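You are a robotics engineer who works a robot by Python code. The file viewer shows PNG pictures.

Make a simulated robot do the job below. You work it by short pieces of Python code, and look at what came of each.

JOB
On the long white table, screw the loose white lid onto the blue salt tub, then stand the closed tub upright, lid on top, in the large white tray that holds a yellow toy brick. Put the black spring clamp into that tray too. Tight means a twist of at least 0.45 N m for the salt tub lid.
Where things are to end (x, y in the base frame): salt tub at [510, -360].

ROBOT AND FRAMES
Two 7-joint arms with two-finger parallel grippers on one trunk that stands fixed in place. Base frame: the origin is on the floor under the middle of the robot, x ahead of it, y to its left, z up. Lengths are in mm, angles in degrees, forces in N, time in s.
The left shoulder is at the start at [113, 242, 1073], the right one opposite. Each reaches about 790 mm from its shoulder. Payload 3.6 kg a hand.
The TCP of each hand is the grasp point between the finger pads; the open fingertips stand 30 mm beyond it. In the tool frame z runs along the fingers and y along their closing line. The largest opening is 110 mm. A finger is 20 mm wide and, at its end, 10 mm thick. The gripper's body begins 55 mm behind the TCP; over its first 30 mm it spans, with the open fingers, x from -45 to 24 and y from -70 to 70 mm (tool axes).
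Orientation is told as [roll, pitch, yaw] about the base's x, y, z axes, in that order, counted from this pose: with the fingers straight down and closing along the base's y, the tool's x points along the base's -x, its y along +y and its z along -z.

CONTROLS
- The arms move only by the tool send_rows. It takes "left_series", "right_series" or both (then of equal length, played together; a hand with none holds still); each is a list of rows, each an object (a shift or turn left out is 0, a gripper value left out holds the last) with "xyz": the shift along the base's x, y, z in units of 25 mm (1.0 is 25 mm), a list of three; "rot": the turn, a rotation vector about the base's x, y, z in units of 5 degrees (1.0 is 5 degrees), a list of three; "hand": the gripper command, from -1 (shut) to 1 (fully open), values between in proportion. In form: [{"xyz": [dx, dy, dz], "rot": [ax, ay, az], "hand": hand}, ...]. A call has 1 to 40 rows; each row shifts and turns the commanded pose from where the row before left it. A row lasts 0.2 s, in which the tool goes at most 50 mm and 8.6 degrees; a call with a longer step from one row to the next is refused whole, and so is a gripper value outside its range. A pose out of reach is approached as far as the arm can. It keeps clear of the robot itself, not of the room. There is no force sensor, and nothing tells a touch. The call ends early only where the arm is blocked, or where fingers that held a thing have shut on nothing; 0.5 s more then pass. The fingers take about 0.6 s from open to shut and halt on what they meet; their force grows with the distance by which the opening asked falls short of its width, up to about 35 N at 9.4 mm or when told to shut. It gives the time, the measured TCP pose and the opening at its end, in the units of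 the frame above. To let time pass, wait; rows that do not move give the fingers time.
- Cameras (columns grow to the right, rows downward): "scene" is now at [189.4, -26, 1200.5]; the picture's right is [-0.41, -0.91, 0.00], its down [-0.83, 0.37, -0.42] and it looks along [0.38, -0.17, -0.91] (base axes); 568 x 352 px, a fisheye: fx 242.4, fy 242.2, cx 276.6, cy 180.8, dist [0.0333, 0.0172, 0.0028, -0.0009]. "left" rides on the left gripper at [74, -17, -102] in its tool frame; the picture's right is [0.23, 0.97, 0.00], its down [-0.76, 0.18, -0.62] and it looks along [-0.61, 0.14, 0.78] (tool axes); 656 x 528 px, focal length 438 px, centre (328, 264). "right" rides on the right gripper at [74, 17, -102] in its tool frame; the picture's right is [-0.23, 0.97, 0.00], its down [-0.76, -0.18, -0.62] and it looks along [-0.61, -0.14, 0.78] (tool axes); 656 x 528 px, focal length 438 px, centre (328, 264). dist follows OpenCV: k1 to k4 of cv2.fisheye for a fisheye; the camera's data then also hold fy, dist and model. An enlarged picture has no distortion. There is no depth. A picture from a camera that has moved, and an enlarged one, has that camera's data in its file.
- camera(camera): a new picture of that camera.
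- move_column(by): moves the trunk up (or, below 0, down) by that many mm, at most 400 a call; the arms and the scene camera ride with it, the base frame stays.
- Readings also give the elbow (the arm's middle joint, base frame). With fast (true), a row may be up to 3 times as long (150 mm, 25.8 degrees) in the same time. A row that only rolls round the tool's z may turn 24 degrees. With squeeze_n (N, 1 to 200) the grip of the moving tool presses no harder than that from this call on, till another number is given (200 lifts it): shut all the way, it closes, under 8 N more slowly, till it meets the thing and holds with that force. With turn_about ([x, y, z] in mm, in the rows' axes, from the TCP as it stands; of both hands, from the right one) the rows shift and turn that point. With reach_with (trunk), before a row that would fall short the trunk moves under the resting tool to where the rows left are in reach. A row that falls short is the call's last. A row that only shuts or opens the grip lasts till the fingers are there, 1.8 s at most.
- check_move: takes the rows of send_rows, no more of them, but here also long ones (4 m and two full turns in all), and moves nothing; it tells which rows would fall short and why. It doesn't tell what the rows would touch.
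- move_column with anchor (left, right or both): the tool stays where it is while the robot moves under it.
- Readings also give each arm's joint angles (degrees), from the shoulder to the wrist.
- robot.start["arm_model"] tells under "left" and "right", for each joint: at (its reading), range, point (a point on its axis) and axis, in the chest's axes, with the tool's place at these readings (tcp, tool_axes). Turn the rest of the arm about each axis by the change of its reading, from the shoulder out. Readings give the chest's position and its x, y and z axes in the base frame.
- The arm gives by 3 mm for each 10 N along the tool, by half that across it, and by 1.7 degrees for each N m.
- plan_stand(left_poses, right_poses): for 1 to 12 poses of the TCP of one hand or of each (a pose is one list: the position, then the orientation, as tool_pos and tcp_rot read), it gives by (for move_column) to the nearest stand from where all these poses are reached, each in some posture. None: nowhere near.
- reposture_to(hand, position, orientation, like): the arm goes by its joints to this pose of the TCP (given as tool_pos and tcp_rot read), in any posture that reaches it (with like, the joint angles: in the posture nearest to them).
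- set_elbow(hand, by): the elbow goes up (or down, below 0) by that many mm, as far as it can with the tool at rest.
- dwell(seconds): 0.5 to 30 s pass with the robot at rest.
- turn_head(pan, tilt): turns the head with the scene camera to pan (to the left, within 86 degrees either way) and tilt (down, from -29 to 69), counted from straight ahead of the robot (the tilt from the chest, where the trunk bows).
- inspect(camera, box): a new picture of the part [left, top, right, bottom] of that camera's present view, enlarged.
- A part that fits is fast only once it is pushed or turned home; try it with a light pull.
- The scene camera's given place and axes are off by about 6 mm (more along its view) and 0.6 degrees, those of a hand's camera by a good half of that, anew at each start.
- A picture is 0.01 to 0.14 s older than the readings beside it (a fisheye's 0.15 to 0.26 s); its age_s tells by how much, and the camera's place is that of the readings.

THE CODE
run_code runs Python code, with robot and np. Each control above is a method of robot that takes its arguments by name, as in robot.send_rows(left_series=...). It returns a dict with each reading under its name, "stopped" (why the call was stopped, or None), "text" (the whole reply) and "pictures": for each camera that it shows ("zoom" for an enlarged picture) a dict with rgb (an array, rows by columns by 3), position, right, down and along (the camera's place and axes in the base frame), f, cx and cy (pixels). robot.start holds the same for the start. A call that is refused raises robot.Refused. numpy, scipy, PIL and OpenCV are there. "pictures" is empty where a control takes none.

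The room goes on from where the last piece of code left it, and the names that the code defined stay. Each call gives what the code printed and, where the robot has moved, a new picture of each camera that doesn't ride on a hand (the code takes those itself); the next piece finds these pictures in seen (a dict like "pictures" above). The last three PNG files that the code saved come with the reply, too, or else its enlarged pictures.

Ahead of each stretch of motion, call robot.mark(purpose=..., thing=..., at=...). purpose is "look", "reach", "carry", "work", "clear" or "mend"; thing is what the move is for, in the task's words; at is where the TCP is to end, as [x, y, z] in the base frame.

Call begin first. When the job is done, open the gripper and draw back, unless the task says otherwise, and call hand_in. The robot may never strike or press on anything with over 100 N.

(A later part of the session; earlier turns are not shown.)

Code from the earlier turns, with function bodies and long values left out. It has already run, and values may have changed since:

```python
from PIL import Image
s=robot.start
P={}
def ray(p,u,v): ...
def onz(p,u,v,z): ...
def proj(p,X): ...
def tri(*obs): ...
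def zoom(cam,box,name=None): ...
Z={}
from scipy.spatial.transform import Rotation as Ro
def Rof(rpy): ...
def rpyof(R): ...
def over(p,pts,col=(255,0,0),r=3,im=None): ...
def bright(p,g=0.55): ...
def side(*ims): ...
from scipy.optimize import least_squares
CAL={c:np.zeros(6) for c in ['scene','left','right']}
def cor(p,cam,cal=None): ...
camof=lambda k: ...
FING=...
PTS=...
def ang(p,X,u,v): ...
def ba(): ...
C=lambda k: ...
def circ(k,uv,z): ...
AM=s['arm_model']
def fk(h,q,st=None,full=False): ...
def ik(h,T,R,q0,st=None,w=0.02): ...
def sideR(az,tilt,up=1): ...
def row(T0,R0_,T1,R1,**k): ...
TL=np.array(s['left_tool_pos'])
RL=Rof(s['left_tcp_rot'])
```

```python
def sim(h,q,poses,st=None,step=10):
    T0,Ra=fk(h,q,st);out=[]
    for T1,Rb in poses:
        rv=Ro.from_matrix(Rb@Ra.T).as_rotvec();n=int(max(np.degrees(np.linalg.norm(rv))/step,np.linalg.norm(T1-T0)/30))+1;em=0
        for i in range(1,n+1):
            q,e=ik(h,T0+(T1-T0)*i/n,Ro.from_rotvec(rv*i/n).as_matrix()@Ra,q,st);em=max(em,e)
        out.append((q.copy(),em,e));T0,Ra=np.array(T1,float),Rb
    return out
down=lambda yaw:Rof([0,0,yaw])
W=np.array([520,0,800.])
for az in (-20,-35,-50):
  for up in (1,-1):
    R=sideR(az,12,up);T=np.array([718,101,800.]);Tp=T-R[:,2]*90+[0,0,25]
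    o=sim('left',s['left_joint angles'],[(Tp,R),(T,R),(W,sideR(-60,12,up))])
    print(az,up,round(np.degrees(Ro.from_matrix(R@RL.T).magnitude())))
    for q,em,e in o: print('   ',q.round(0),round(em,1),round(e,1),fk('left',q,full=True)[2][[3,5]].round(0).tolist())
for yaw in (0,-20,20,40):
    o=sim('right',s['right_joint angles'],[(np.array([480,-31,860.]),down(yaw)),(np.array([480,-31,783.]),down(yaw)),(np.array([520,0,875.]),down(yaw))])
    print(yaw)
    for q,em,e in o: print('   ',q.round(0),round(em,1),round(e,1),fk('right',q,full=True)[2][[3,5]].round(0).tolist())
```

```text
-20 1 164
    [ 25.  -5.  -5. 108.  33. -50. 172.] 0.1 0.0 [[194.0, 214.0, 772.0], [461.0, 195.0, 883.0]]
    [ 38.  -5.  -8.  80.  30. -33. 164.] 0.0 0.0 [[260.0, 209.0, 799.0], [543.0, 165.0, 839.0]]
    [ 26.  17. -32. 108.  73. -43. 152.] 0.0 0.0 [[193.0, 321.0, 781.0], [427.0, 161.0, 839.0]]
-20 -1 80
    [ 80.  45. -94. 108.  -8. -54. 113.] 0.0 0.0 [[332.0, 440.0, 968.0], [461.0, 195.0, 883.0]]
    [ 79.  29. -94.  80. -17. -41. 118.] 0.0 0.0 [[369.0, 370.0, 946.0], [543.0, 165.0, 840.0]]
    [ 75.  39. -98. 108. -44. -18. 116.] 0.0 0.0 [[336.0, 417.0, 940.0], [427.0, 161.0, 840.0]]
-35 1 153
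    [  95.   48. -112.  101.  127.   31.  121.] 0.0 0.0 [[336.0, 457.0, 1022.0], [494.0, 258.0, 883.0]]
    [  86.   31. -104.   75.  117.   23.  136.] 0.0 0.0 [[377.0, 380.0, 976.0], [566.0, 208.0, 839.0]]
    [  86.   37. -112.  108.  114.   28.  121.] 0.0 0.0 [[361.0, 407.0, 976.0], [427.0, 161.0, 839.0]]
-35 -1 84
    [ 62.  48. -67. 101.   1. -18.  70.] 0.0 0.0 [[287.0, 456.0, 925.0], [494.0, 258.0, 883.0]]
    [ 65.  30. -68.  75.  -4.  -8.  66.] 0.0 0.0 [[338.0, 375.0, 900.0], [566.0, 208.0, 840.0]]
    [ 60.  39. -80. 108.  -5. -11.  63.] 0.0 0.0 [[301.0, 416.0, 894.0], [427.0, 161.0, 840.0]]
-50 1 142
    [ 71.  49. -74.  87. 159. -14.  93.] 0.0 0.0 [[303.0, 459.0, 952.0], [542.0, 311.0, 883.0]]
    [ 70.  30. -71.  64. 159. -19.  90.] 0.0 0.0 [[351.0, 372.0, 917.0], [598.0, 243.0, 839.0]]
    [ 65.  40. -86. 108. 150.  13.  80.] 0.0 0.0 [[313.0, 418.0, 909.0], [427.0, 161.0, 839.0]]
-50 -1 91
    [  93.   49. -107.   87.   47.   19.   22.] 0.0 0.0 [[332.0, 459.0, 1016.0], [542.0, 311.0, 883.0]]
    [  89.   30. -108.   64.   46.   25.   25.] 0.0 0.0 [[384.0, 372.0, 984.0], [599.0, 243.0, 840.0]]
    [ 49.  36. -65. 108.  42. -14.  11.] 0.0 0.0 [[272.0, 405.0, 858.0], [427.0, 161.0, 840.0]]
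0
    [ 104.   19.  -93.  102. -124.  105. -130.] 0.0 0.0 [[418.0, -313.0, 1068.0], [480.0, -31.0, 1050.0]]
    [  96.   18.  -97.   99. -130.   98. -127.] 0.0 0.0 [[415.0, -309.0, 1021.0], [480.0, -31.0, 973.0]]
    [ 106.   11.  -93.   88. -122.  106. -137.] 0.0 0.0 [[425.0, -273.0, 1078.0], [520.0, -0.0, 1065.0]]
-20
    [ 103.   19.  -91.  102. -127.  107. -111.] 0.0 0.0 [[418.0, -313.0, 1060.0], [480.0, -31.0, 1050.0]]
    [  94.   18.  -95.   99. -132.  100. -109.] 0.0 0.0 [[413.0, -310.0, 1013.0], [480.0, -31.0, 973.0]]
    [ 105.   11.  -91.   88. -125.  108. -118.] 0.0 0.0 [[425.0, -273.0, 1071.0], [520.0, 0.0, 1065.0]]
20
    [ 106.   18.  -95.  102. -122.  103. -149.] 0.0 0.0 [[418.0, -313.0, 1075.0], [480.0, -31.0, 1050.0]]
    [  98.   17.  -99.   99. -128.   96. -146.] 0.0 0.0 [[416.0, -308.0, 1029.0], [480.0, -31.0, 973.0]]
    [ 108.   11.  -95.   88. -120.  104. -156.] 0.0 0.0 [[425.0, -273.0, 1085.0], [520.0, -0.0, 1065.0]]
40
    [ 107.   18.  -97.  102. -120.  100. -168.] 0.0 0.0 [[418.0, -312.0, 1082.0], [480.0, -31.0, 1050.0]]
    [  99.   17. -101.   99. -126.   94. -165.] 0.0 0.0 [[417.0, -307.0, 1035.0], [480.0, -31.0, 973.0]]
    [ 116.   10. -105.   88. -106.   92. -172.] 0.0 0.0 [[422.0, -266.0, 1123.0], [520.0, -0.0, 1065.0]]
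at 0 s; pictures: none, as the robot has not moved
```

```python
ST=s
def pose(h,st=None):
    st=st or ST; return np.array(st[h+'_tool_pos'],float),Rof(st[h+'_tcp_rot'])
CMD={h:pose(h) for h in ['left','right']}
def prof(n,ramp=0.25):
    t=(np.arange(n)+.5)/n; v=np.minimum(1,np.minimum(t,1-t)/ramp); v=np.sin(v*np.pi/2); return np.cumsum(v)/v.sum()
def bez(Pn,u):
    Pn=[np.array(p,float) for p in Pn]
    while len(Pn)>1: Pn=[a*(1-u)+b*u for a,b in zip(Pn[:-1],Pn[1:])]
    return Pn[0]
def path(start,T1,R1,n,via=(),ramp=0.25,rspan=(0,1)):
    T0,Ra=start; R1=Ra if R1 is None else R1
    rv=Ro.from_matrix(R1@Ra.T).as_rotvec(); Pn=[T0,*via,T1]
    uu=np.linspace(0,1,200);X=np.array([bez(Pn,u) for u in uu]);L=np.r_[0,np.cumsum(np.linalg.norm(np.diff(X,axis=0),axis=1))]+uu*1e-6
    return [(bez(Pn,np.interp(a*L[-1],L,uu)),Ro.from_rotvec(rv*np.clip((a-rspan[0])/(rspan[1]-rspan[0]),0,1)).as_matrix()@Ra) for a in prof(n,ramp)]
def torows(h,ps,hand=None):
    T,R=CMD[h];rows=[]
    for i,(T1,R1) in enumerate(ps):
        r=row(T,R,T1,R1);T,R=T1,R1
        if hand is not None:
            g=hand.get(i) if isinstance(hand,dict) else hand
            if g is not None: r['hand']=float(g)
        rows.append(r)
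    return rows
wid=lambda w:w/55-1
def mk(L=None,R=None,lh=None,rh=None):
    n=max(len(L or []),len(R or []));k={}
    if L: k['left_series']=torows('left',L+[L[-1]]*(n-len(L)),lh)
    if R: k['right_series']=torows('right',R+[R[-1]]*(n-len(R)),rh)
    return k
def chk(L=None,R=None,lh=None,rh=None):
    k=mk(L,R,lh,rh)
    for a,rows in k.items(): print(a,len(rows),'max',round(max(np.linalg.norm(r['xyz']) for r in rows)*25,1),round(max(np.linalg.norm(r['rot']) for r in rows)*5,2))
    print(robot.check_move(**k)['text'])
def go(L=None,R=None,lh=None,rh=None,**kw):
    global ST
    ST=robot.send_rows(**mk(L,R,lh,rh),**kw)
    if L: CMD['left']=L[-1]
    if R: CMD['right']=R[-1]
    print(ST['text']);print('stopped',ST['stopped'])
    for h in CMD:
        T,Rr=pose(h);print(h,'err',(T-CMD[h][0]).round(1),Ro.from_matrix(Rr@CMD[h][1].T).as_rotvec(degrees=True).round(2))
    return ST
RG=sideR(-50,12,1);TG=np.array([718,101,805.]);TP=TG-RG[:,2]*85+[0,0,30]
Lp=path(CMD['left'],TP,RG,22,via=[[590,215,960]])
Rp=path(CMD['right'],[480,-31,835],down(25),16,via=[[475,-50,960]])
chk(Lp,Rp,None,wid(85))
q=s['left_joint angles']
for T,R in Lp:
    q,e=ik('left',T,R,q);print(T.round(0),R[:,2].round(2),q.round(0),fk('left',q,full=True)[2][[3,5]].round(0).tolist())
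```

```text
left_series 22 max 18.1 7.86
right_series 22 max 22.8 1.91
every row is in reach
[ 477.  119. 1100.] [-0.01 -0.01 -1.  ] [ 142.   30.  -98.   97.  163. -118.  108.] [[344.0, 372.0, 1242.0], [479.0, 121.0, 1290.0]]
[ 482.  122. 1095.] [-0.02 -0.05 -1.  ] [ 141.   31.  -98.   97.  163. -117.  108.] [[344.0, 379.0, 1235.0], [486.0, 131.0, 1285.0]]
[ 488.  127. 1087.] [-0.04 -0.1  -0.99] [ 139.   33.  -98.   97.  162. -114.  108.] [[345.0, 389.0, 1224.0], [496.0, 147.0, 1276.0]]
[ 497.  134. 1076.] [-0.06 -0.18 -0.98] [ 137.   36.  -98.   96.  160. -110.  109.] [[346.0, 401.0, 1211.0], [509.0, 168.0, 1263.0]]
[ 507.  141. 1064.] [-0.08 -0.26 -0.96] [ 134.   39.  -98.   96.  159. -106.  109.] [[345.0, 415.0, 1195.0], [521.0, 191.0, 1247.0]]
[ 517.  148. 1051.] [-0.08 -0.35 -0.93] [ 131.   42.  -98.   95.  157. -101.  109.] [[343.0, 427.0, 1179.0], [533.0, 215.0, 1228.0]]
[ 527.  155. 1037.] [-0.08 -0.43 -0.9 ] [128.  44. -97.  95. 156. -96. 109.] [[340.0, 439.0, 1164.0], [542.0, 237.0, 1208.0]]
[ 538.  161. 1024.] [-0.06 -0.51 -0.86] [125.  47. -97.  94. 155. -91. 109.] [[336.0, 449.0, 1149.0], [550.0, 258.0, 1187.0]]
[ 548.  166. 1010.] [-0.04 -0.59 -0.81] [121.  49. -97.  94. 154. -85. 108.] [[332.0, 458.0, 1134.0], [556.0, 278.0, 1164.0]]
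[559. 171. 996.] [-0.01 -0.65 -0.76] [118.  51. -96.  93. 153. -79. 108.] [[327.0, 466.0, 1120.0], [560.0, 295.0, 1140.0]]
[570. 175. 982.] [ 0.04 -0.71 -0.7 ] [115.  53. -96.  93. 153. -73. 107.] [[323.0, 472.0, 1106.0], [563.0, 310.0, 1116.0]]
[581. 178. 968.] [ 0.09 -0.76 -0.64] [111.  54. -96.  92. 153. -67. 106.] [[319.0, 477.0, 1093.0], [564.0, 323.0, 1090.0]]
[591. 180. 954.] [ 0.14 -0.8  -0.58] [108.  55. -95.  92. 153. -60. 105.] [[316.0, 481.0, 1080.0], [564.0, 332.0, 1064.0]]
[602. 182. 939.] [ 0.2  -0.83 -0.52] [104.  56. -94.  91. 154. -53. 104.] [[314.0, 483.0, 1067.0], [563.0, 339.0, 1038.0]]
[613. 182. 925.] [ 0.27 -0.84 -0.46] [100.  56. -93.  91. 155. -47. 102.] [[312.0, 483.0, 1053.0], [562.0, 342.0, 1012.0]]
[624. 181. 910.] [ 0.34 -0.85 -0.4 ] [ 95.  55. -92.  90. 156. -40. 100.] [[311.0, 482.0, 1039.0], [559.0, 342.0, 987.0]]
[634. 179. 896.] [ 0.41 -0.84 -0.35] [ 91.  55. -90.  90. 158. -33.  98.] [[311.0, 480.0, 1023.0], [556.0, 339.0, 962.0]]
[644. 175. 882.] [ 0.48 -0.82 -0.3 ] [ 86.  54. -87.  89. 160. -26.  96.] [[311.0, 476.0, 1006.0], [552.0, 332.0, 938.0]]
[653. 172. 870.] [ 0.54 -0.8  -0.26] [ 81.  52. -84.  89. 162. -21.  94.] [[310.0, 471.0, 990.0], [549.0, 323.0, 919.0]]
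[659. 168. 860.] [ 0.59 -0.77 -0.23] [ 77.  51. -80.  88. 163. -17.  92.] [[310.0, 465.0, 976.0], [547.0, 315.0, 904.0]]
[663. 166. 855.] [ 0.62 -0.76 -0.21] [ 75.  50. -78.  88. 163. -14.  91.] [[309.0, 461.0, 966.0], [545.0, 309.0, 895.0]]
[665. 165. 853.] [ 0.63 -0.75 -0.21] [ 74.  49. -78.  88. 163. -13.  91.] [[309.0, 460.0, 963.0], [545.0, 307.0, 892.0]]
at 0 s; pictures: scene
```

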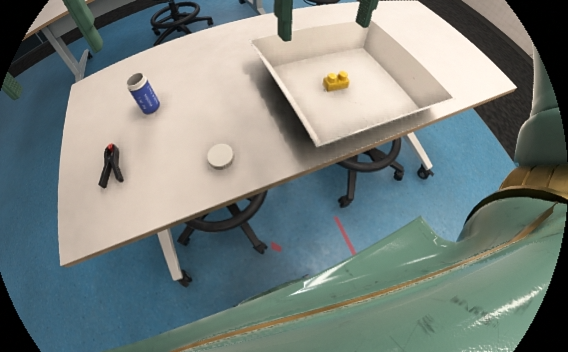

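```python
robot.mark(purpose='reach',thing='blue salt tub (left hand) and white lid (right hand)',at=TP.tolist())
go(Lp,Rp,None,wid(85))
S1=ST
def snap(cam,key,name=None):
    p=robot.camera(camera=cam)['pictures'][cam];Z[key]=p
    if name: Image.fromarray(p['rgb']).save(name)
    return p
def ring(c,r,z,n=36):
    a=np.linspace(0,2*np.pi,n,endpoint=False);return np.stack([c[0]+r*np.cos(a),c[1]+r*np.sin(a),z+0*a],1)
snap('left','l1');snap('right','r1')
over(C('l1'),np.vstack([ring([718,101],23.1,855),ring([718,101],26.2,750)]),r=1).save('a.png')
over(C('r1'),np.vstack([ring([480,-31],28,766),ring([480,-31],28,750)]),r=1).save('b.png')
```

```text
t: 5.5
left_tool_pos: [663.6, 164.8, 853.4]
left_tcp_rot: [-0.6, 78.0, 129.2]
left_width: 110.3
left_joint angles: [67.4, 48.1, -67.3, 88.1, 140.1, -16.4, 111.6]
left_elbow: [298.4, 458.5, 943.6]
right_tool_pos: [480.1, -31.3, 835.0]
right_tcp_rot: [0.2, -0.1, 24.7]
right_width: 84.7
right_joint angles: [103.5, 18.4, -96.9, 101.5, -123.6, 99.6, -152.0]
right_elbow: [417.8, -314.0, 1061.6]
left joints allow a turn about the tool's z of: [310.0, -80.0]
right joints allow a turn about the tool's z of: [350.0, -20.0]
trunk travel left (down, up): [-192.0, 572.0]
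chest position: [94.4, 0.4, 1078.9]
chest axes: [[0.9652, 0.0, -0.2617], [0.0, 1.0, -0.0001], [0.2617, 0.0001, 0.9652]]
head pan, tilt: [-24.3, 65.1]
stopped None
left err [-1.   0.1  0.7] [ 0.08 -0.1  -0.21]
right err [ 0.1 -0.3  0. ] [ 0.22 -0.01 -0.3 ]
at 6 s; pictures: scene, a.png, b.png
```

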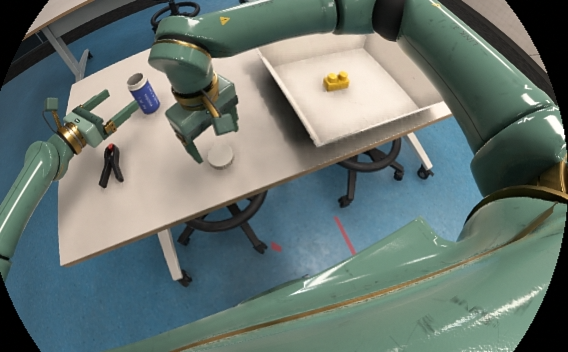

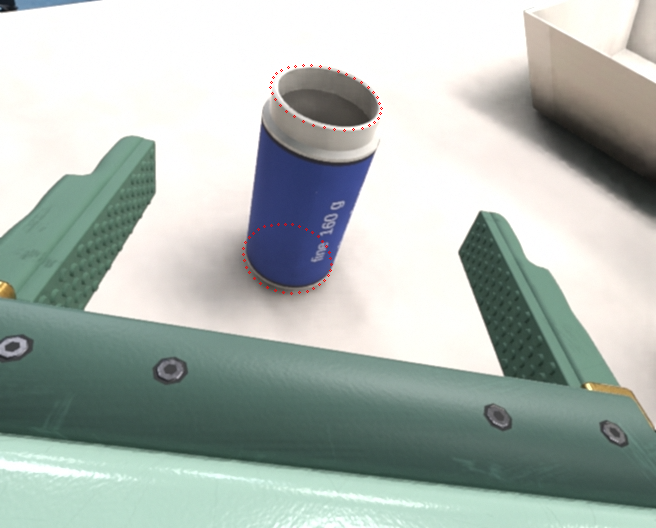

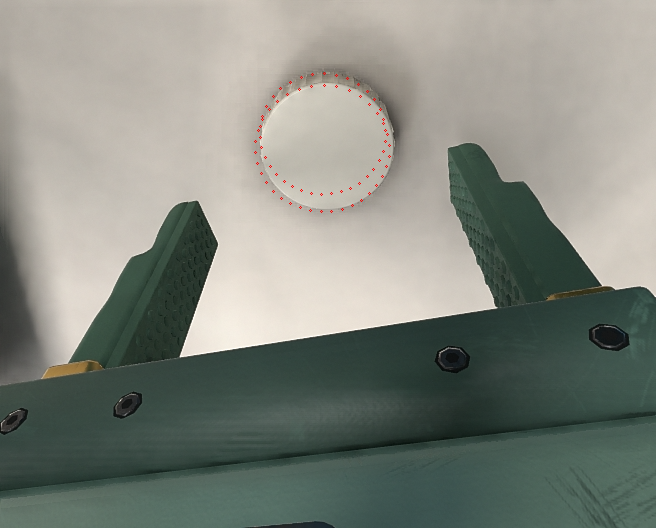

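```python
Z['l1_top']=zoom('left',[245,50,400,175],'a.png')
Z['r1_lid']=zoom('right',[226,60,426,221],'b.png')
Z['l1_bot']=zoom('left',[225,205,350,306])
Z['s1_left']=zoom('scene',[20,65,170,195])
side(Image.fromarray(Z['l1_bot']['rgb']),Image.fromarray(Z['s1_left']['rgb'])).save('c.png')
```

```text
at 6 s; pictures: a.png, b.png, c.png
```

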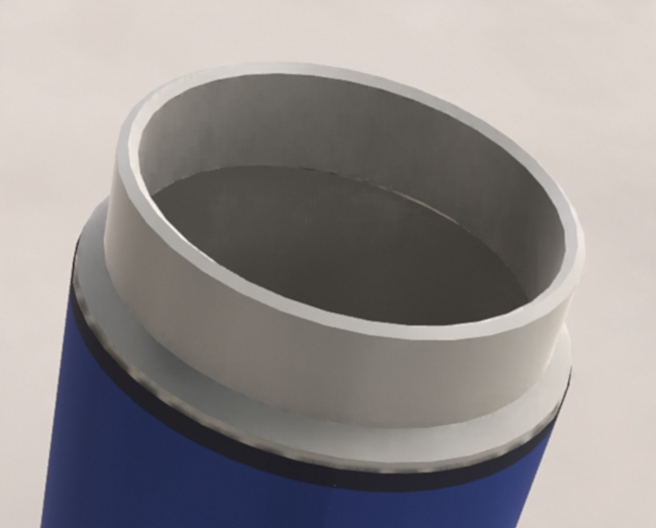

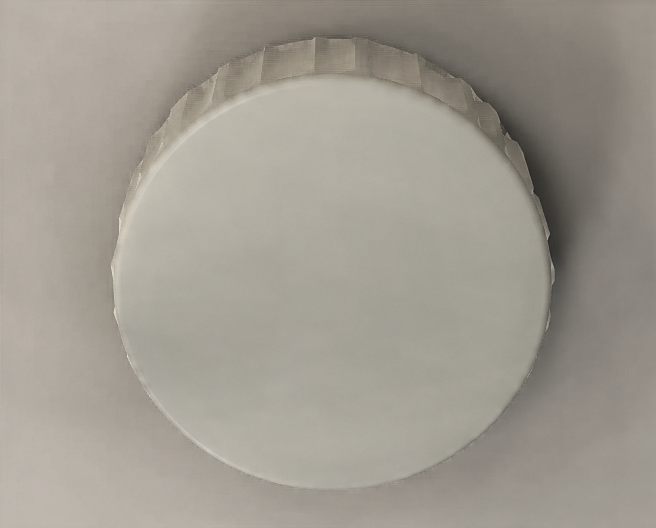

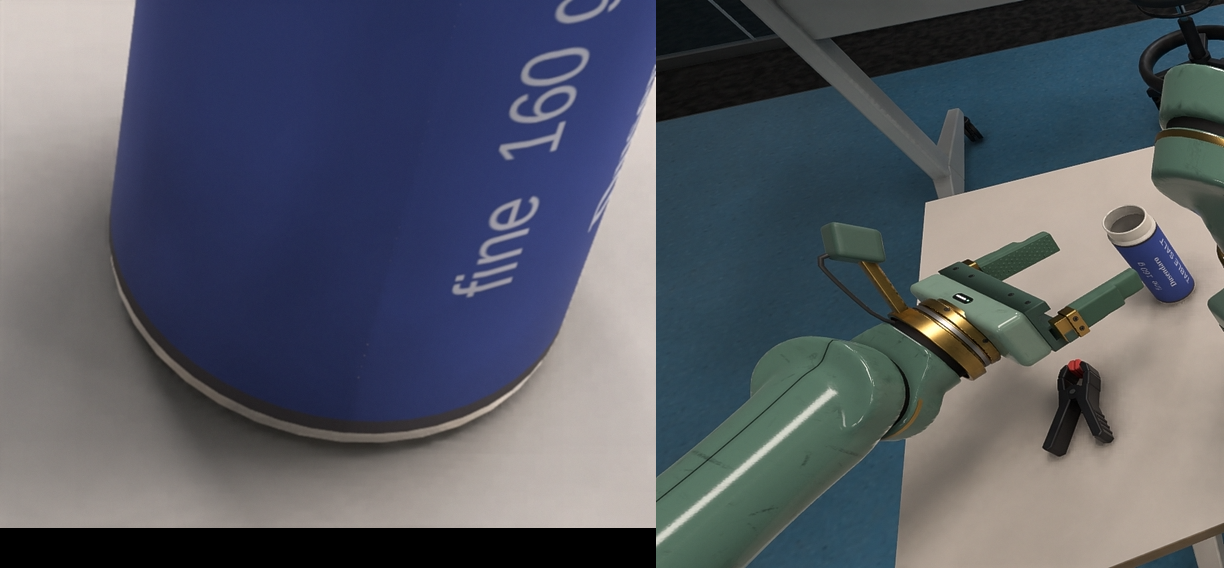

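```python
PAR=dict(tx=718,ty=101,rn=23,ztop=855,znb=843,rb=26,zsh=841,zt=750,lx=480,ly=-31,rl=27.5,zl=766,rl2=28)
CIRC=[('l_tub',('tx','ty','rn','ztop'),[(197,405),(300,333),(410,418),(315,488),(230,351),(380,470)]),
('s_tub',('tx','ty','rn','ztop'),[(167,228),(245,172),(294,202),(215,256)]),
('l1_top',('tx','ty','rn','ztop'),[(116,155),(160,86),(265,62),(400,84),(510,141),(584,245),(530,322),(420,338),(300,316),(180,254)]),
('l1_top',('tx','ty','rn','znb'),[(104,255),(150,337),(250,397),(400,428),(500,408),(545,370)]),
('l1_top',('tx','ty','rb','zsh'),[(74,270),(135,381),(250,444),(400,474),(500,454),(571,378)]),
('l1_bot',('tx','ty','rb','zt'),[(111,265),(150,347),(250,420),(350,443),(450,431),(520,388)]),
('l_tub',('tx','ty','rb','zt'),[(262,105),(300,72),(345,64),(400,78),(440,110),(453,145)]),
('s_tub',('tx','ty','rb','zt'),[(325,446),(360,457),(400,448),(425,428),(433,405)]),
('s_lid',('lx','ly','rl','zl'),[(196,285),(305,186),(400,262),(285,360)]),
('r_lid',('lx','ly','rl','zl'),[(127,270),(521,140),(265,412),(400,-2),(430,342)]),
('r1_lid',('lx','ly','rl','zl'),[(114,280),(330,490),(551,280),(330,73),(175,140),(490,138),(170,420),(490,425)]),
('r1_lid',('lx','ly','rl2','zt'),[(316,38),(355,38),(265,47),(418,55),(219,68),(462,80)]),
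('s_lid',('lx','ly','rl2','zt'),[(410,295),(300,388),(380,355),(240,370)])]
shot=lambda k:k.split('_')[0].replace('0','')
SH={}
def C(k,cal=None,sh=None):
    c=camof(k);return cor(Z[k],c,{c:(cal or CAL)[c]+(SH if sh is None else sh).get(shot(k),0)})
def cres(p,c,r,z,uv):
    pr=proj(p,ring(c,r,z,180));out=[]
    sc=np.linalg.norm(np.array([*c,z])-p['position'])/p['f']
    for w in np.array(uv,float):
        i=np.argmin(np.linalg.norm(pr-w,axis=1));t=pr[(i+1)%180]-pr[i-1];t/=np.linalg.norm(t);d=w-pr[i];out.append((d[0]*t[1]-d[1]*t[0]))
    return np.array(out),sc
def ba():
    names=list(PTS);pn=list(PAR);shs=sorted({shot(k) for k,_,_ in CIRC if k[0]!='s'})
    x0=np.concatenate([*CAL.values(),[10,0,30],list(PAR.values()),np.zeros(6*len(shs))]+[tri(*[(C(k),u,v) for k,u,v in PTS[n]])[0] for n in names])
    a=21+len(pn);b=a+6*len(shs)
    def un(x): return {c:x[6*i:6*i+6] for i,c in enumerate(CAL)},dict(zip(pn,x[21:a])),{k:x[a+6*i:a+6*i+6] for i,k in enumerate(shs)}
    def f(x):
        cal,pa,sh=un(x)
        r=[cal['scene']/[4,4,7,.4,.4,.4],cal['left']/[2.2,2.2,3.5,.25,.25,.25],cal['right']/[2.2,2.2,3.5,.25,.25,.25],(x[18:21]-[10,0,30])/[.5,.4,.7],x[a:b]/np.tile([.3,.3,.3,.08,.08,.08],len(shs)),[(pa['rl2']-pa['rl']-.4)/.2]]
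        for k,h,st,sx,sy,u,v in FING:
            X=np.array(st[h+'_tool_pos'])+Rof(st[h+'_tcp_rot'])@[sx*x[18],sy*(st[h+'_width']/2+x[19]),x[20]]
            r.append(ang(C(k,cal,{}),X,u,v)/(0.6 if k[0]=='s' else 0.3))
        for i,n in enumerate(names):
            for k,u,v in PTS[n]: r.append(ang(C(k,cal,sh),x[b+3*i:b+3+3*i],u,v)/0.9)
        for k,(cx,cy,rr,zz),uv in CIRC:
            e,sc=cres(C(k,cal,sh),[pa[cx],pa[cy]],pa[rr],pa[zz],uv);r.append(e/2.)
        return np.concatenate(r)
    o=least_squares(f,x0,max_nfev=25); x=o.x
    print('cost',o.cost,len(o.fun)-len(x),x[18:21])
    cal,pa,sh=un(x);CAL.update(cal);PAR.update(pa);SH.update(sh);print(CAL)
    sd=np.sqrt(np.diag(np.linalg.inv(o.jac.T@o.jac)))
    for i,n in enumerate(pn): print(n,round(pa[n],1),round(sd[21+i],1),end=' | ')
    print()
    global X3;X3={n:x[b+3*i:b+3+3*i] for i,n in enumerate(names)};print({n:v.round(1).tolist() for n,v in X3.items()})
PTS.pop('tubtop');PTS.pop('lidtop')
ba()
```

```text
cost 27.230447300100526 103 [ 9.706  0.638 29.697]
{'scene': array([ 5.284, -3.466,  9.9  ,  0.092, -0.284,  0.022]), 'left': array([ 3.881, -1.06 , -3.385, -0.122, -0.089, -0.052]), 'right': array([ 2.117,  0.903, -3.742,  0.354, -0.067, -0.266])}
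tx 717.5 0.5 | ty 100.7 0.5 | rn 23.4 0.1 | ztop 855.5 0.5 | znb 845.4 0.6 | rb 26.1 0.2 | zsh 842.3 0.6 | zt 751.9 0.8 | lx 478.8 0.5 | ly -30.2 0.3 | rl 27.9 0.1 | zl 766.4 0.9 | rl2 28.3 0.3 | 
{'pin': [589.4, 225.1, 773.0], 'tip': [634.9, 221.4, 768.7], 'h1': [526.6, 255.9, 776.5], 'h2': [521.3, 206.1, 773.1], 'h1b': [527.4, 256.8, 754.4], 'h2b': [522.5, 206.2, 752.4], 'bk1': [555.2, -336.9, 755.1], 'bk2': [550.5, -398.4, 753.6], 'bk3': [556.0, -337.0, 780.7], 'bk4': [549.6, -396.6, 782.2], 'bk5': [583.6, -338.3, 755.9]}
at 6 s; pictures: none, as the robot has not moved
```

```python
TG=np.array([718,100.7,806.])
Lp=path(CMD['left'],TG,None,7,ramp=.4)
Rp=path(CMD['right'],[478.8,-30.1,784.3],None,7,ramp=.4)
robot.mark(purpose='reach',thing='blue salt tub (left hand) and white lid (right hand)',at=TG.tolist())
go(Lp,Rp,{4:wid(85)},None)
snap('left','l2','a.png');snap('right','r2','b.png')
Z['s2_left']=zoom('scene',[50,60,250,200],'c.png')
```

```text
t: 7.2
left_tool_pos: [716.6, 102.1, 807.6]
left_tcp_rot: [-0.1, 78.1, 129.9]
left_width: 85.0
left_joint angles: [66.1, 29.3, -62.9, 66.8, 139.4, -21.1, 105.2]
left_elbow: [344.1, 370.5, 905.6]
right_tool_pos: [479.4, -30.7, 783.1]
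right_tcp_rot: [0.2, 0.0, 24.7]
right_width: 84.7
right_joint angles: [98.3, 17.3, -100.0, 99.1, -126.9, 94.6, -150.1]
right_elbow: [415.0, -306.3, 1032.4]
left joints allow a turn about the tool's z of: [300.0, -80.0]
right joints allow a turn about the tool's z of: [340.0, -30.0]
trunk travel left (down, up): [-192.0, 572.0]
chest position: [94.5, 0.3, 1078.9]
chest axes: [[0.9651, 0.0, -0.2617], [0.0, 1.0, 0.0], [0.2617, 0.0, 0.9651]]
head pan, tilt: [-24.3, 65.1]
stopped None
left err [-1.4  1.4  1.6] [-0.06 -0.08 -0.  ]
right err [ 0.6 -0.6 -1.2] [ 0.18  0.08 -0.3 ]
at 7 s; pictures: scene, a.png, b.png, c.png
```

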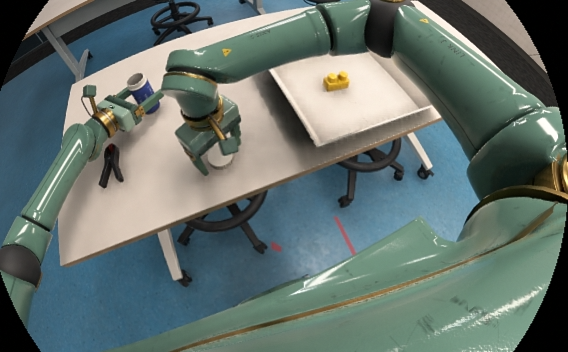

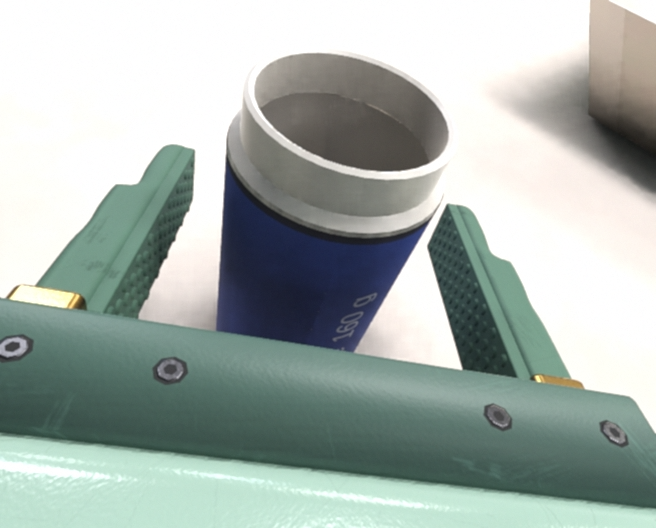

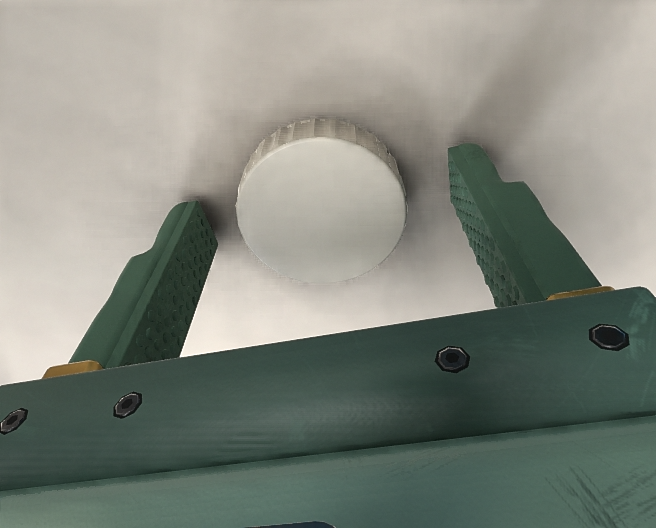

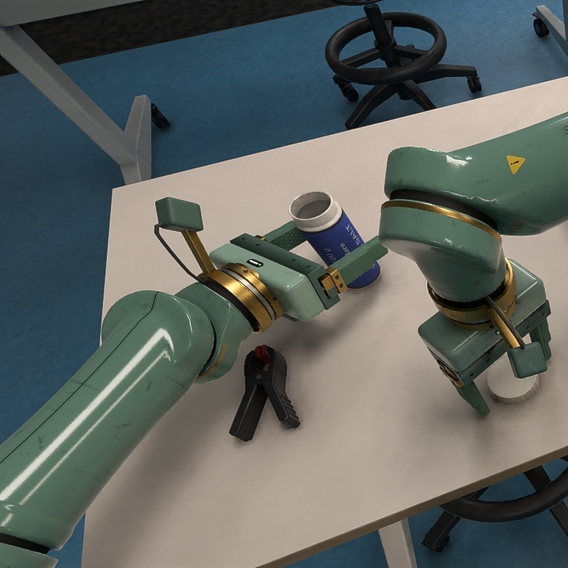

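```python
S2=ST
Z['l2_top']=zoom('left',[205,40,475,257]);Z['r2_lid']=zoom('right',[202,103,442,296])
side(Image.fromarray(Z['l2_top']['rgb']),Image.fromarray(Z['r2_lid']['rgb'])).save('a.png')
print(circ('r2',[(236,210),(322,137),(407,210),(322,283)],766.4),circ('l2',[(244,92),(315,52),(455,143),(380,180)],855.5))
robot.mark(purpose='reach',thing='grip the blue salt tub (left hand) and the white lid (right hand)',at=TG.tolist())
go([CMD['left']],[CMD['right']],-1,-1)
S3=ST
Z['l3_top']=zoom('left',[205,40,475,257]);Z['r3_lid']=zoom('right',[202,103,442,296])
side(Image.fromarray(Z['l3_top']['rgb']),Image.fromarray(Z['r3_lid']['rgb'])).save('b.png')
```

```text
(array([478.2, -30.5,  27.9]), array([ 0., -0.,  0., -0.])) (array([718.6,  99.7,  23.6]), array([ 0.1, -0.1,  0.1, -0.1]))
t: 8.3
left_tool_pos: [716.0, 100.7, 808.2]
left_tcp_rot: [0.6, 78.0, 130.7]
left_width: 51.3
left_joint angles: [66.2, 29.3, -63.0, 66.7, 139.4, -21.1, 105.4]
left_elbow: [343.3, 370.0, 902.8]
right_tool_pos: [479.6, -30.8, 783.5]
right_tcp_rot: [0.3, 0.0, 24.7]
right_width: 54.9
right_joint angles: [98.3, 17.3, -100.0, 99.1, -126.8, 94.6, -150.1]
right_elbow: [415.0, -306.3, 1032.4]
left joints allow a turn about the tool's z of: [300.0, -80.0]
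right joints allow a turn about the tool's z of: [340.0, -30.0]
trunk travel left (down, up): [-192.0, 572.0]
chest position: [94.5, 0.4, 1078.9]
chest axes: [[0.9651, 0.0, -0.2617], [0.0, 1.0, -0.0001], [0.2617, 0.0001, 0.9651]]
head pan, tilt: [-24.3, 65.1]
stopped None
left err [-2.   0.   2.2] [-0.08  0.1   0.11]
right err [ 0.8 -0.7 -0.8] [ 0.27  0.13 -0.3 ]
at 8 s; pictures: scene, a.png, b.png
```

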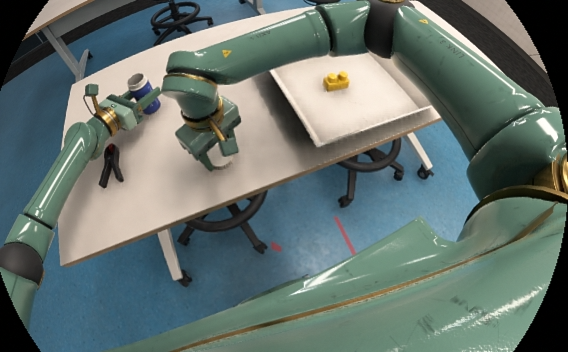

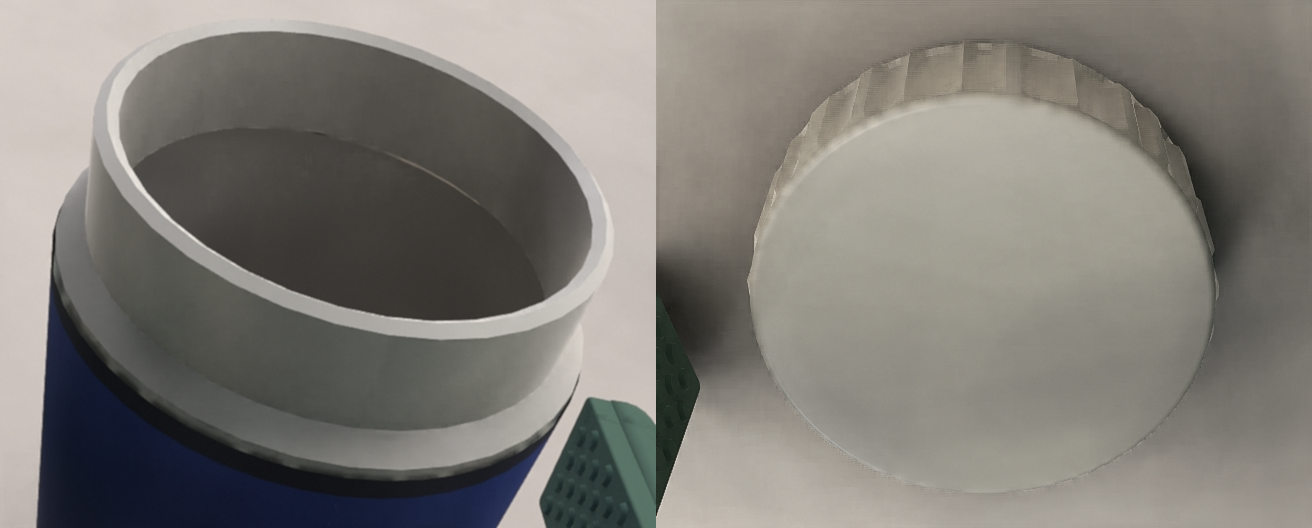

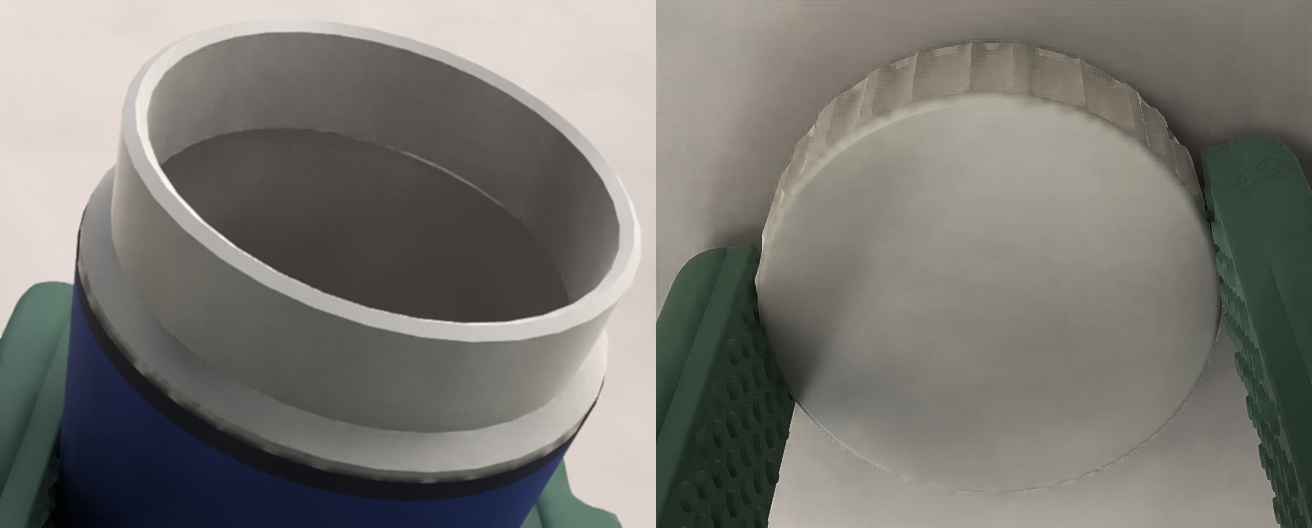

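```python
CIRC+= [('l2_top',('tx','ty','rn','ztop'),[(93,125),(130,52),(250,19),(400,46),(520,107),(613,238),(570,306),(440,339),(300,315),(160,237)]),
('r2_lid',('lx','ly','rl','zl'),[(94,280),(328,93),(560,285),(330,493),(160,155),(500,158),(150,420),(510,425)]),
('r2_lid',('lx','ly','rl2','zt'),[(308,40),(350,41),(252,53),(418,59),(204,74),(470,89)])]
ba()
c1=circ('l3_top',[(121,125),(160,52),(280,20),(430,48),(545,107),(641,235),(598,308),(470,342),(330,318),(188,238)],PAR['ztop'])
c2=circ('r3_lid',[(102,285),(336,92),(566,285),(338,492),(165,158),(508,158),(150,412),(515,425)],PAR['zl']);print(c1,c2)
T,R=pose('left');neck_t=R.T@(np.array([*c1[0][:2],PAR['ztop']])-T)
T,R=pose('right');lid_t=R.T@(np.array([*c2[0][:2],PAR['zl']])-T);print(neck_t,lid_t)
W=np.array([555,-10,807.]);RW=sideR(-72,12,1)
Lp=path(CMD['left'],W,RW,14,via=[[718,100,840],[555,-10,840]],ramp=.35)
N=W+RW@neck_t;print(N)
Rp=path(CMD['right'],[N[0]+1,N[1],938],None,13,via=[[479,-30,930]],ramp=.3)
chk(Lp,Rp)
q=ST['left_joint angles']
for (T,R),(T2,_) in zip(Lp,Rp+Rp[-1:]):
    q,e=ik('left',T,R,q);print(T.round(0),T2.round(0),q.round(0),fk('left',q,full=True)[2][[3,5]].round(0).tolist())
```

```text
cost 39.28564071120423 127 [ 9.686  0.542 29.313]
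{'scene': array([ 5.512, -3.523,  9.658,  0.116, -0.313,  0.015]), 'left': array([ 3.993, -0.87 , -3.285, -0.131, -0.117, -0.071]), 'right': array([ 2.056,  1.335, -3.759,  0.427, -0.044, -0.273])}
tx 717.6 0.4 | ty 100.8 0.4 | rn 23.4 0.1 | ztop 856.0 0.4 | znb 845.9 0.5 | rb 26.1 0.1 | zsh 842.8 0.5 | zt 752.6 0.6 | lx 478.4 0.5 | ly -30.2 0.3 | rl 27.8 0.1 | zl 767.3 0.7 | rl2 28.1 0.2 | 
{'pin': [589.7, 225.2, 773.3], 'tip': [635.1, 221.5, 769.0], 'h1': [526.9, 256.1, 776.6], 'h2': [521.7, 206.3, 773.1], 'h1b': [527.7, 257.0, 754.5], 'h2b': [522.9, 206.3, 752.5], 'bk1': [554.5, -336.1, 756.6], 'bk2': [549.7, -397.3, 755.3], 'bk3': [555.2, -336.2, 782.2], 'bk4': [548.8, -395.5, 783.7], 'bk5': [582.7, -337.4, 757.5]}
(array([716.3,  99.4,  23.8]), array([-0.2, -0.3,  0.2,  0.1,  0. ,  0.1, -0.5,  0. ,  0.4,  0.2])) (array([478.1, -29.4,  27.8]), array([ 0.1,  0.1, -0.3, -0.1, -0.1,  0. , -0.1,  0.4]))
[46.983  0.712 -8.772] [ 0.778  1.814 16.225]
[554.69 -11.35 854.78]
left_series 14 max 20.3 2.1
right_series 14 max 18.7 0.0
every row is in reach
[718. 100. 809.] [479. -30. 788.] [ 66.  29. -63.  66. 140. -22. 105.] [[345.0, 370.0, 905.0], [599.0, 243.0, 849.0]]
[712.  97. 816.] [479. -30. 799.] [ 67.  30. -64.  68. 139. -22. 107.] [[345.0, 375.0, 910.0], [596.0, 242.0, 855.0]]
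[702.  89. 822.] [480. -30. 814.] [ 68.  31. -66.  72. 139. -20. 108.] [[344.0, 382.0, 914.0], [589.0, 237.0, 862.0]]
[687.  79. 827.] [481. -29. 833.] [ 68.  33. -68.  75. 138. -19. 110.] [[342.0, 388.0, 917.0], [579.0, 231.0, 866.0]]
[670.  68. 829.] [484. -29. 851.] [ 69.  34. -70.  79. 137. -18. 111.] [[340.0, 394.0, 920.0], [569.0, 224.0, 869.0]]
[654.  57. 831.] [488. -28. 869.] [ 69.  35. -72.  83. 137. -17. 111.] [[338.0, 398.0, 921.0], [558.0, 216.0, 871.0]]
[637.  45. 832.] [494. -26. 887.] [ 69.  36. -73.  86. 136. -16. 112.] [[337.0, 401.0, 922.0], [547.0, 208.0, 871.0]]
[620.  34. 831.] [503. -24. 903.] [ 69.  36. -75.  89. 135. -15. 112.] [[336.0, 402.0, 923.0], [536.0, 200.0, 871.0]]
[603.  23. 830.] [514. -22. 918.] [ 69.  36. -76.  91. 134. -14. 112.] [[335.0, 403.0, 922.0], [525.0, 191.0, 869.0]]
[587.  11. 827.] [528. -18. 929.] [ 69.  36. -77.  93. 134. -14. 112.] [[334.0, 403.0, 921.0], [515.0, 183.0, 866.0]]
[572.   1. 823.] [542. -15. 935.] [ 68.  36. -78.  94. 133. -14. 112.] [[333.0, 401.0, 917.0], [506.0, 175.0, 862.0]]
[561.  -6. 817.] [552. -12. 938.] [ 67.  35. -78.  95. 133. -14. 111.] [[331.0, 398.0, 912.0], [499.0, 169.0, 856.0]]
[556. -10. 810.] [556. -11. 938.] [ 66.  35. -77.  94. 133. -16. 110.] [[329.0, 395.0, 906.0], [497.0, 167.0, 850.0]]
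[555. -10. 807.] [556. -11. 938.] [ 65.  34. -77.  94. 134. -16. 109.] [[327.0, 394.0, 903.0], [497.0, 167.0, 846.0]]
at 8 s; pictures: scene
```

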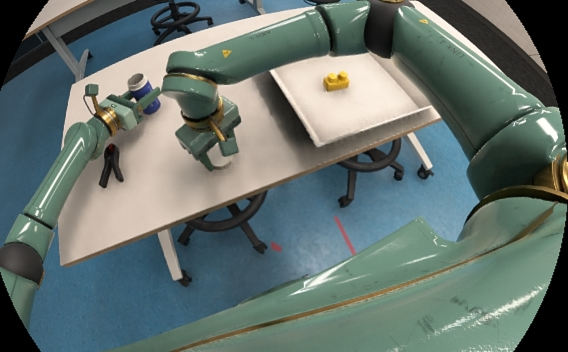

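```python
robot.mark(purpose='carry',thing='white lid over the blue salt tub, which the left hand brings under it',at=Rp[-1][0].tolist())
go(Lp,Rp)
S4=ST
snap('right','r4');snap('left','l4')
side(Image.fromarray(Z['l4']['rgb']),Image.fromarray(Z['r4']['rgb'])).save('a.png')
Z['l4_top']=zoom('left',[205,40,475,257]);Z['r4_lid']=zoom('right',[172,53,472,295])
side(Image.fromarray(Z['l4_top']['rgb']),Image.fromarray(Z['r4_lid']['rgb'])).save('b.png')
u,v=proj(C('s0'),[555,-10,860])[0]
Z['s4_w']=zoom('scene',[int(u-40),int(v-40),int(u+40),int(v+40)],'c.png')
```

```text
t: 11.5
left_tool_pos: [553.3, -9.4, 808.4]
left_tcp_rot: [0.9, 77.7, 109.1]
left_width: 51.3
left_joint angles: [65.8, 34.7, -77.4, 95.0, 131.2, -15.5, 111.7]
left_elbow: [328.4, 395.7, 904.9]
right_tool_pos: [555.0, -11.0, 936.9]
right_tcp_rot: [0.0, 0.0, 24.9]
right_width: 54.9
right_joint angles: [115.8, 10.4, -95.0, 79.2, -113.7, 108.0, -171.1]
right_elbow: [420.9, -270.7, 1129.5]
left joints allow a turn about the tool's z of: [310.0, -90.0]
right joints allow a turn about the tool's z of: [360.0, 0.0]
trunk travel left (down, up): [-192.0, 572.0]
chest position: [94.9, 0.3, 1078.2]
chest axes: [[0.9649, 0.0, -0.2626], [0.0, 1.0, 0.0], [0.2626, 0.0, 0.9649]]
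head pan, tilt: [-24.3, 65.1]
stopped None
left err [-1.7  0.6  1.4] [0.22 0.28 0.22]
right err [-0.7  0.3 -1.1] [ 0.   0.  -0.1]
at 12 s; pictures: scene, a.png, b.png, c.png
```

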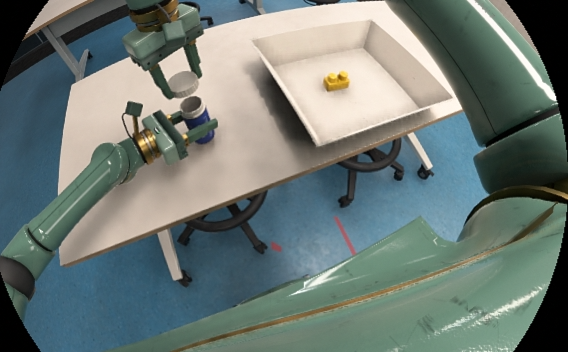

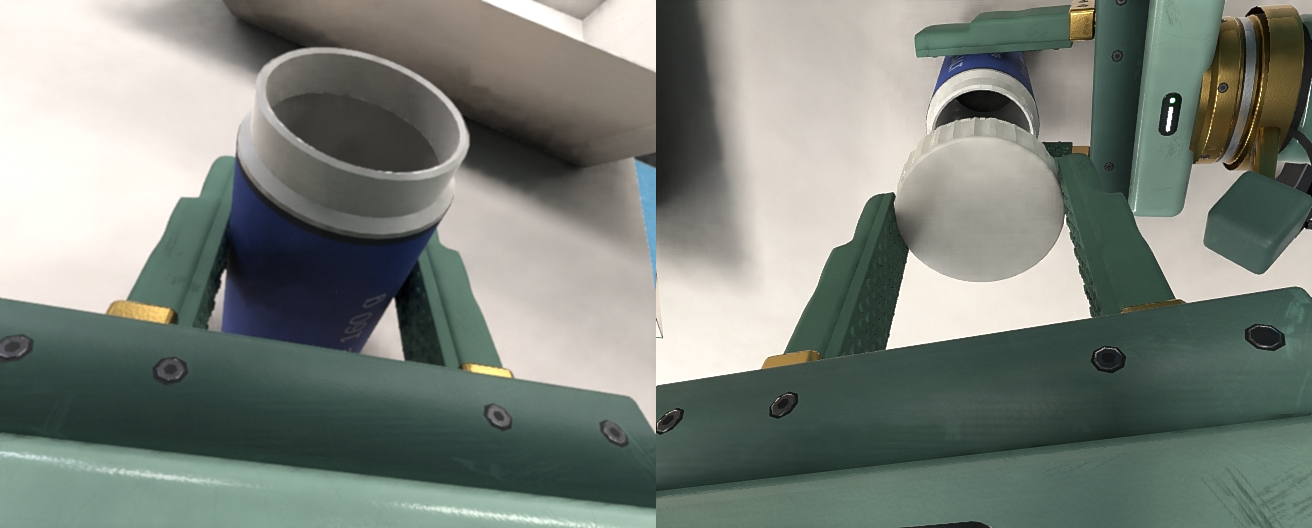

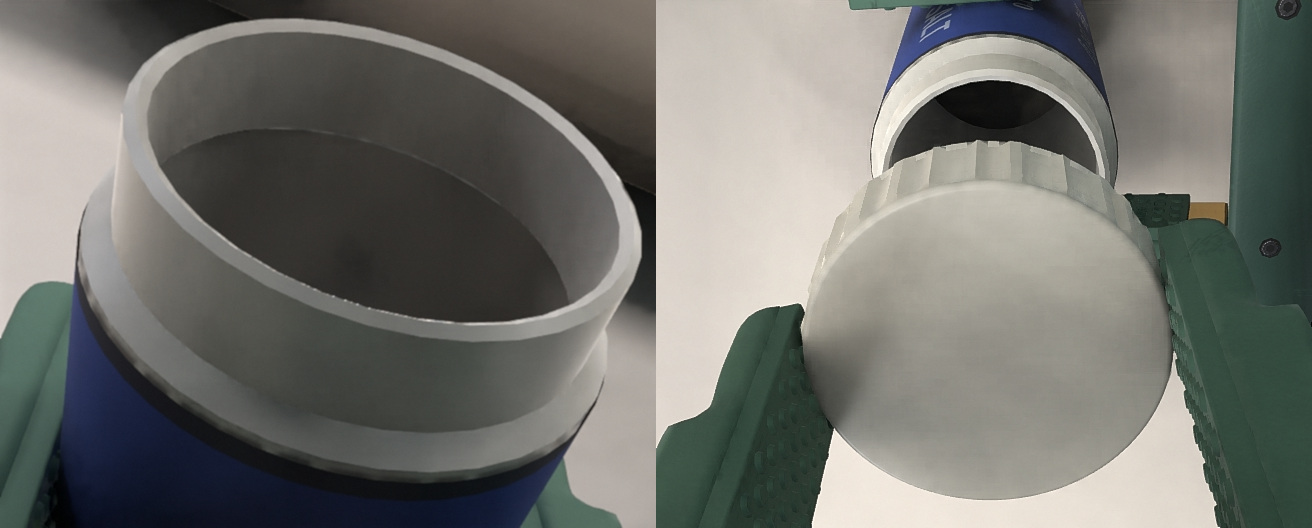

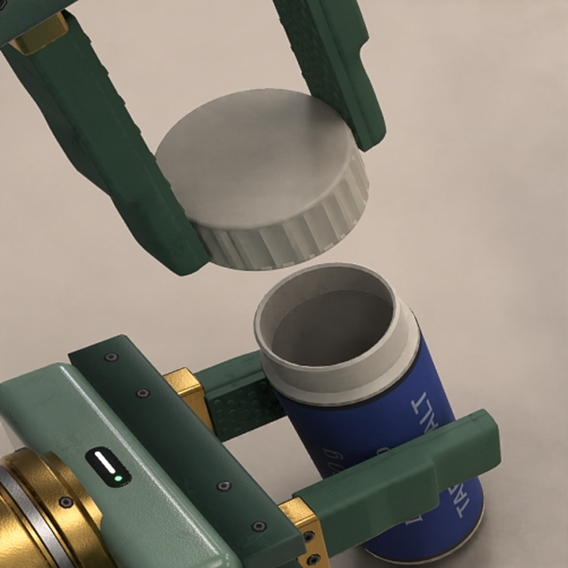

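```python
Z['r4_neck']=zoom('right',[260,55,392,161],'a.png')
T,R=pose('left');N=T+R@neck_t;T2,R2=pose('right');Lc=T2+R2@lid_t;print('pred neck',N,'lid',Lc)
print('inner r (left cam)',circ('l4_top',[(147,130),(180,62),(285,32),(430,62),(540,120),(620,235),(580,298),(470,322),(330,294),(200,218)],N[2]))
print('right cam neck inner',circ('r4_lid',[(233,160),(262,108),(335,80),(405,105),(441,165)],N[2]))
print('right cam lid',circ('r4_lid',[(147,335),(335,181),(517,335),(335,500),(197,232),(470,232),(185,436),(476,446)],Lc[2]))
print('scene neck',circ('s4_w',[(254,325),(335,263),(399,308),(315,374),(280,282),(375,352)],N[2]))
print('scene lid',circ('s4_w',[(155,160),(265,88),(355,150),(245,228),(200,106),(320,201)],Lc[2]))
print('scene tub bottom',circ('s4_w',[(380,560),(450,560),(473,538),(486,505)],752.5))
```

```text
pred neck [553.225 -10.938 856.175] lid [553.531  -9.682 920.675]
inner r (left cam) (array([553.1, -13.6,  21.5]), array([ 0.1,  0. ,  0.4, -0.4, -0.2,  0.4,  0.1, -0.1, -0.2, -0.1]))
right cam neck inner (array([554.6, -12.4,  21.5]), array([-0.1,  0.1, -0. , -0.1,  0. ]))
right cam lid (array([554.8, -12.3,  27.7]), array([ 0.1,  0. , -0.3, -0.1, -0.1,  0.1, -0. ,  0.3]))
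scene neck (array([556.3, -11.2,  23.5]), array([-0.2,  0.1, -0. ,  0.3, -0. , -0.2]))
scene lid (array([553.8, -12.7,  27.9]), array([ 0. , -0.3,  0.2, -0. ,  0.2, -0.2]))
scene tub bottom (array([552.7, -11.5,  25.4]), array([-0.1,  0.5, -0.7,  0.2]))
at 12 s; pictures: a.png
```

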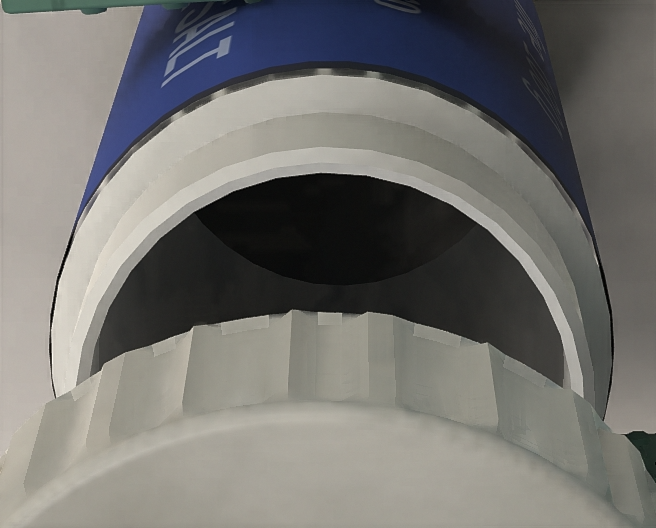

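```python
for h,L in [('left',[('l0',s),('l1',S1),('l2',S2),('l2_top',S2),('l3_top',S3),('l4',S4),('l4_top',S4)]),('right',[('r0',s),('r1',S1),('r2',S2),('r2_lid',S2),('r3_lid',S3),('r4',S4),('r4_lid',S4),('r4_neck',S4)])]:
    for k,st in L:
        T,R=pose(h,st);p=Z[k];print(k,(R.T@(p['position']-T)).round(1),(R.T@p['along']).round(4).tolist(),p['position'])
for k in ['s0','s1_left','s2_left','s4_w']: print(k,Z[k]['position'],Z[k]['along'].tolist())
r=robot.camera(camera='scene');print(r['text'])
```

```text
l0 [  74.   -17.9 -101.5] [-0.6092, 0.1404, 0.7805] [ 402.2   99.5 1203.5]
l1 [  72.9  -16.9 -101. ] [-0.6069, 0.1423, 0.7819] [622.9 239.8 945.7]
l2 [  75.1  -15.9 -101.3] [-0.6084, 0.1408, 0.781] [675.  176.4 902. ]
l2_top [  75.1  -15.9 -101.3] [-0.6084, 0.1408, 0.781] [675.  176.4 902. ]
l3_top [  73.1  -17.5 -101.9] [-0.6068, 0.1423, 0.7821] [675.1 176.7 900.9]
l4 [ 73.8 -16.8 -99.8] [-0.6054, 0.1427, 0.783] [544.   73.7 901.7]
l4_top [ 73.8 -16.8 -99.8] [-0.6054, 0.1427, 0.783] [544.   73.7 901.7]
r0 [  73.4   16.3 -100.8] [-0.6069, -0.1404, 0.7822] [ 363.7 -196.8 1156.8]
r1 [  74.3   17.5 -101.3] [-0.6071, -0.1394, 0.7823] [405.3 -46.8 936.2]
r2 [  74.8   17.8 -102.1] [-0.6078, -0.1395, 0.7819] [404.2 -46.1 885.3]
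r2_lid [  74.8   17.8 -102.1] [-0.6078, -0.1395, 0.7819] [404.2 -46.1 885.3]
r3_lid [  74.7   18.1 -102.1] [-0.6072, -0.1408, 0.7821] [404.4 -46.1 885.7]
r4 [  74.3   15.4 -102. ] [-0.6072, -0.1422, 0.7817] [ 481.1  -28.3 1038.9]
r4_lid [  74.3   15.4 -102. ] [-0.6072, -0.1422, 0.7817] [ 481.1  -28.3 1038.9]
r4_neck [  74.3   15.4 -102. ] [-0.6072, -0.1422, 0.7817] [ 481.1  -28.3 1038.9]
s0 [ 189.4  -26.  1200.5] [0.3832, -0.173, -0.9073]
s1_left [ 189.3  -25.7 1200.8] [0.3832, -0.173, -0.9073]
s2_left [ 189.4  -25.9 1200.8] [0.3831, -0.1729, -0.9074]
s4_w [ 189.9  -25.8 1200. ] [0.383, -0.173, -0.9074]
taken
at 12 s; pictures: none, as the robot has not moved
```

```python
Rp=path(CMD['right'],CMD['right'][0]+[0.3,0.2,-45],None,5,ramp=.4)
Lp=path(CMD['left'],CMD['left'][0]+[0,0,-1.3],None,5,ramp=.4)
robot.mark(purpose='carry',thing='white lid onto the blue salt tub',at=Rp[-1][0].tolist())
go(Lp,Rp)
S5=ST
snap('left','l5');snap('right','r5')
Z['l5_top']=zoom('left',[190,0,530,273])
Z['r5_lid']=zoom('right',[172,53,472,295])
side(Image.fromarray(Z['l5_top']['rgb']),Image.fromarray(Z['r5_lid']['rgb'])).save('b.png')
u,v=proj(C('s0'),[555,-10,860])[0]
Z['s5_w']=zoom('scene',[int(u-28),int(v-28),int(u+28),int(v+28)],'c.png')
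print(Z['l5']['position'],Z['r5']['position'])
```

```text
t: 13.0
left_tool_pos: [554.2, -10.7, 808.2]
left_tcp_rot: [0.9, 77.7, 109.1]
left_width: 51.3
left_joint angles: [65.5, 34.6, -77.1, 94.7, 131.3, -15.8, 111.5]
left_elbow: [328.1, 394.5, 904.1]
right_tool_pos: [556.8, -11.7, 890.8]
right_tcp_rot: [0.0, 0.0, 24.9]
right_width: 54.9
right_joint angles: [111.0, 10.1, -96.6, 79.3, -115.6, 103.3, -168.6]
right_elbow: [422.1, -264.6, 1100.7]
left joints allow a turn about the tool's z of: [310.0, -90.0]
right joints allow a turn about the tool's z of: [360.0, 0.0]
trunk travel left (down, up): [-192.0, 572.0]
chest position: [94.8, 0.4, 1078.2]
chest axes: [[0.9649, 0.0, -0.2626], [0.0, 1.0, -0.0001], [0.2626, 0.0001, 0.9649]]
head pan, tilt: [-24.3, 65.1]
stopped None
left err [-0.8 -0.7  2.5] [0.22 0.28 0.22]
right err [ 0.8 -0.6 -2.2] [ 0.   0.  -0.1]
[544.5  73.4 901.4] [482.2 -27.8 993.7]
at 13 s; pictures: scene, b.png, c.png
```

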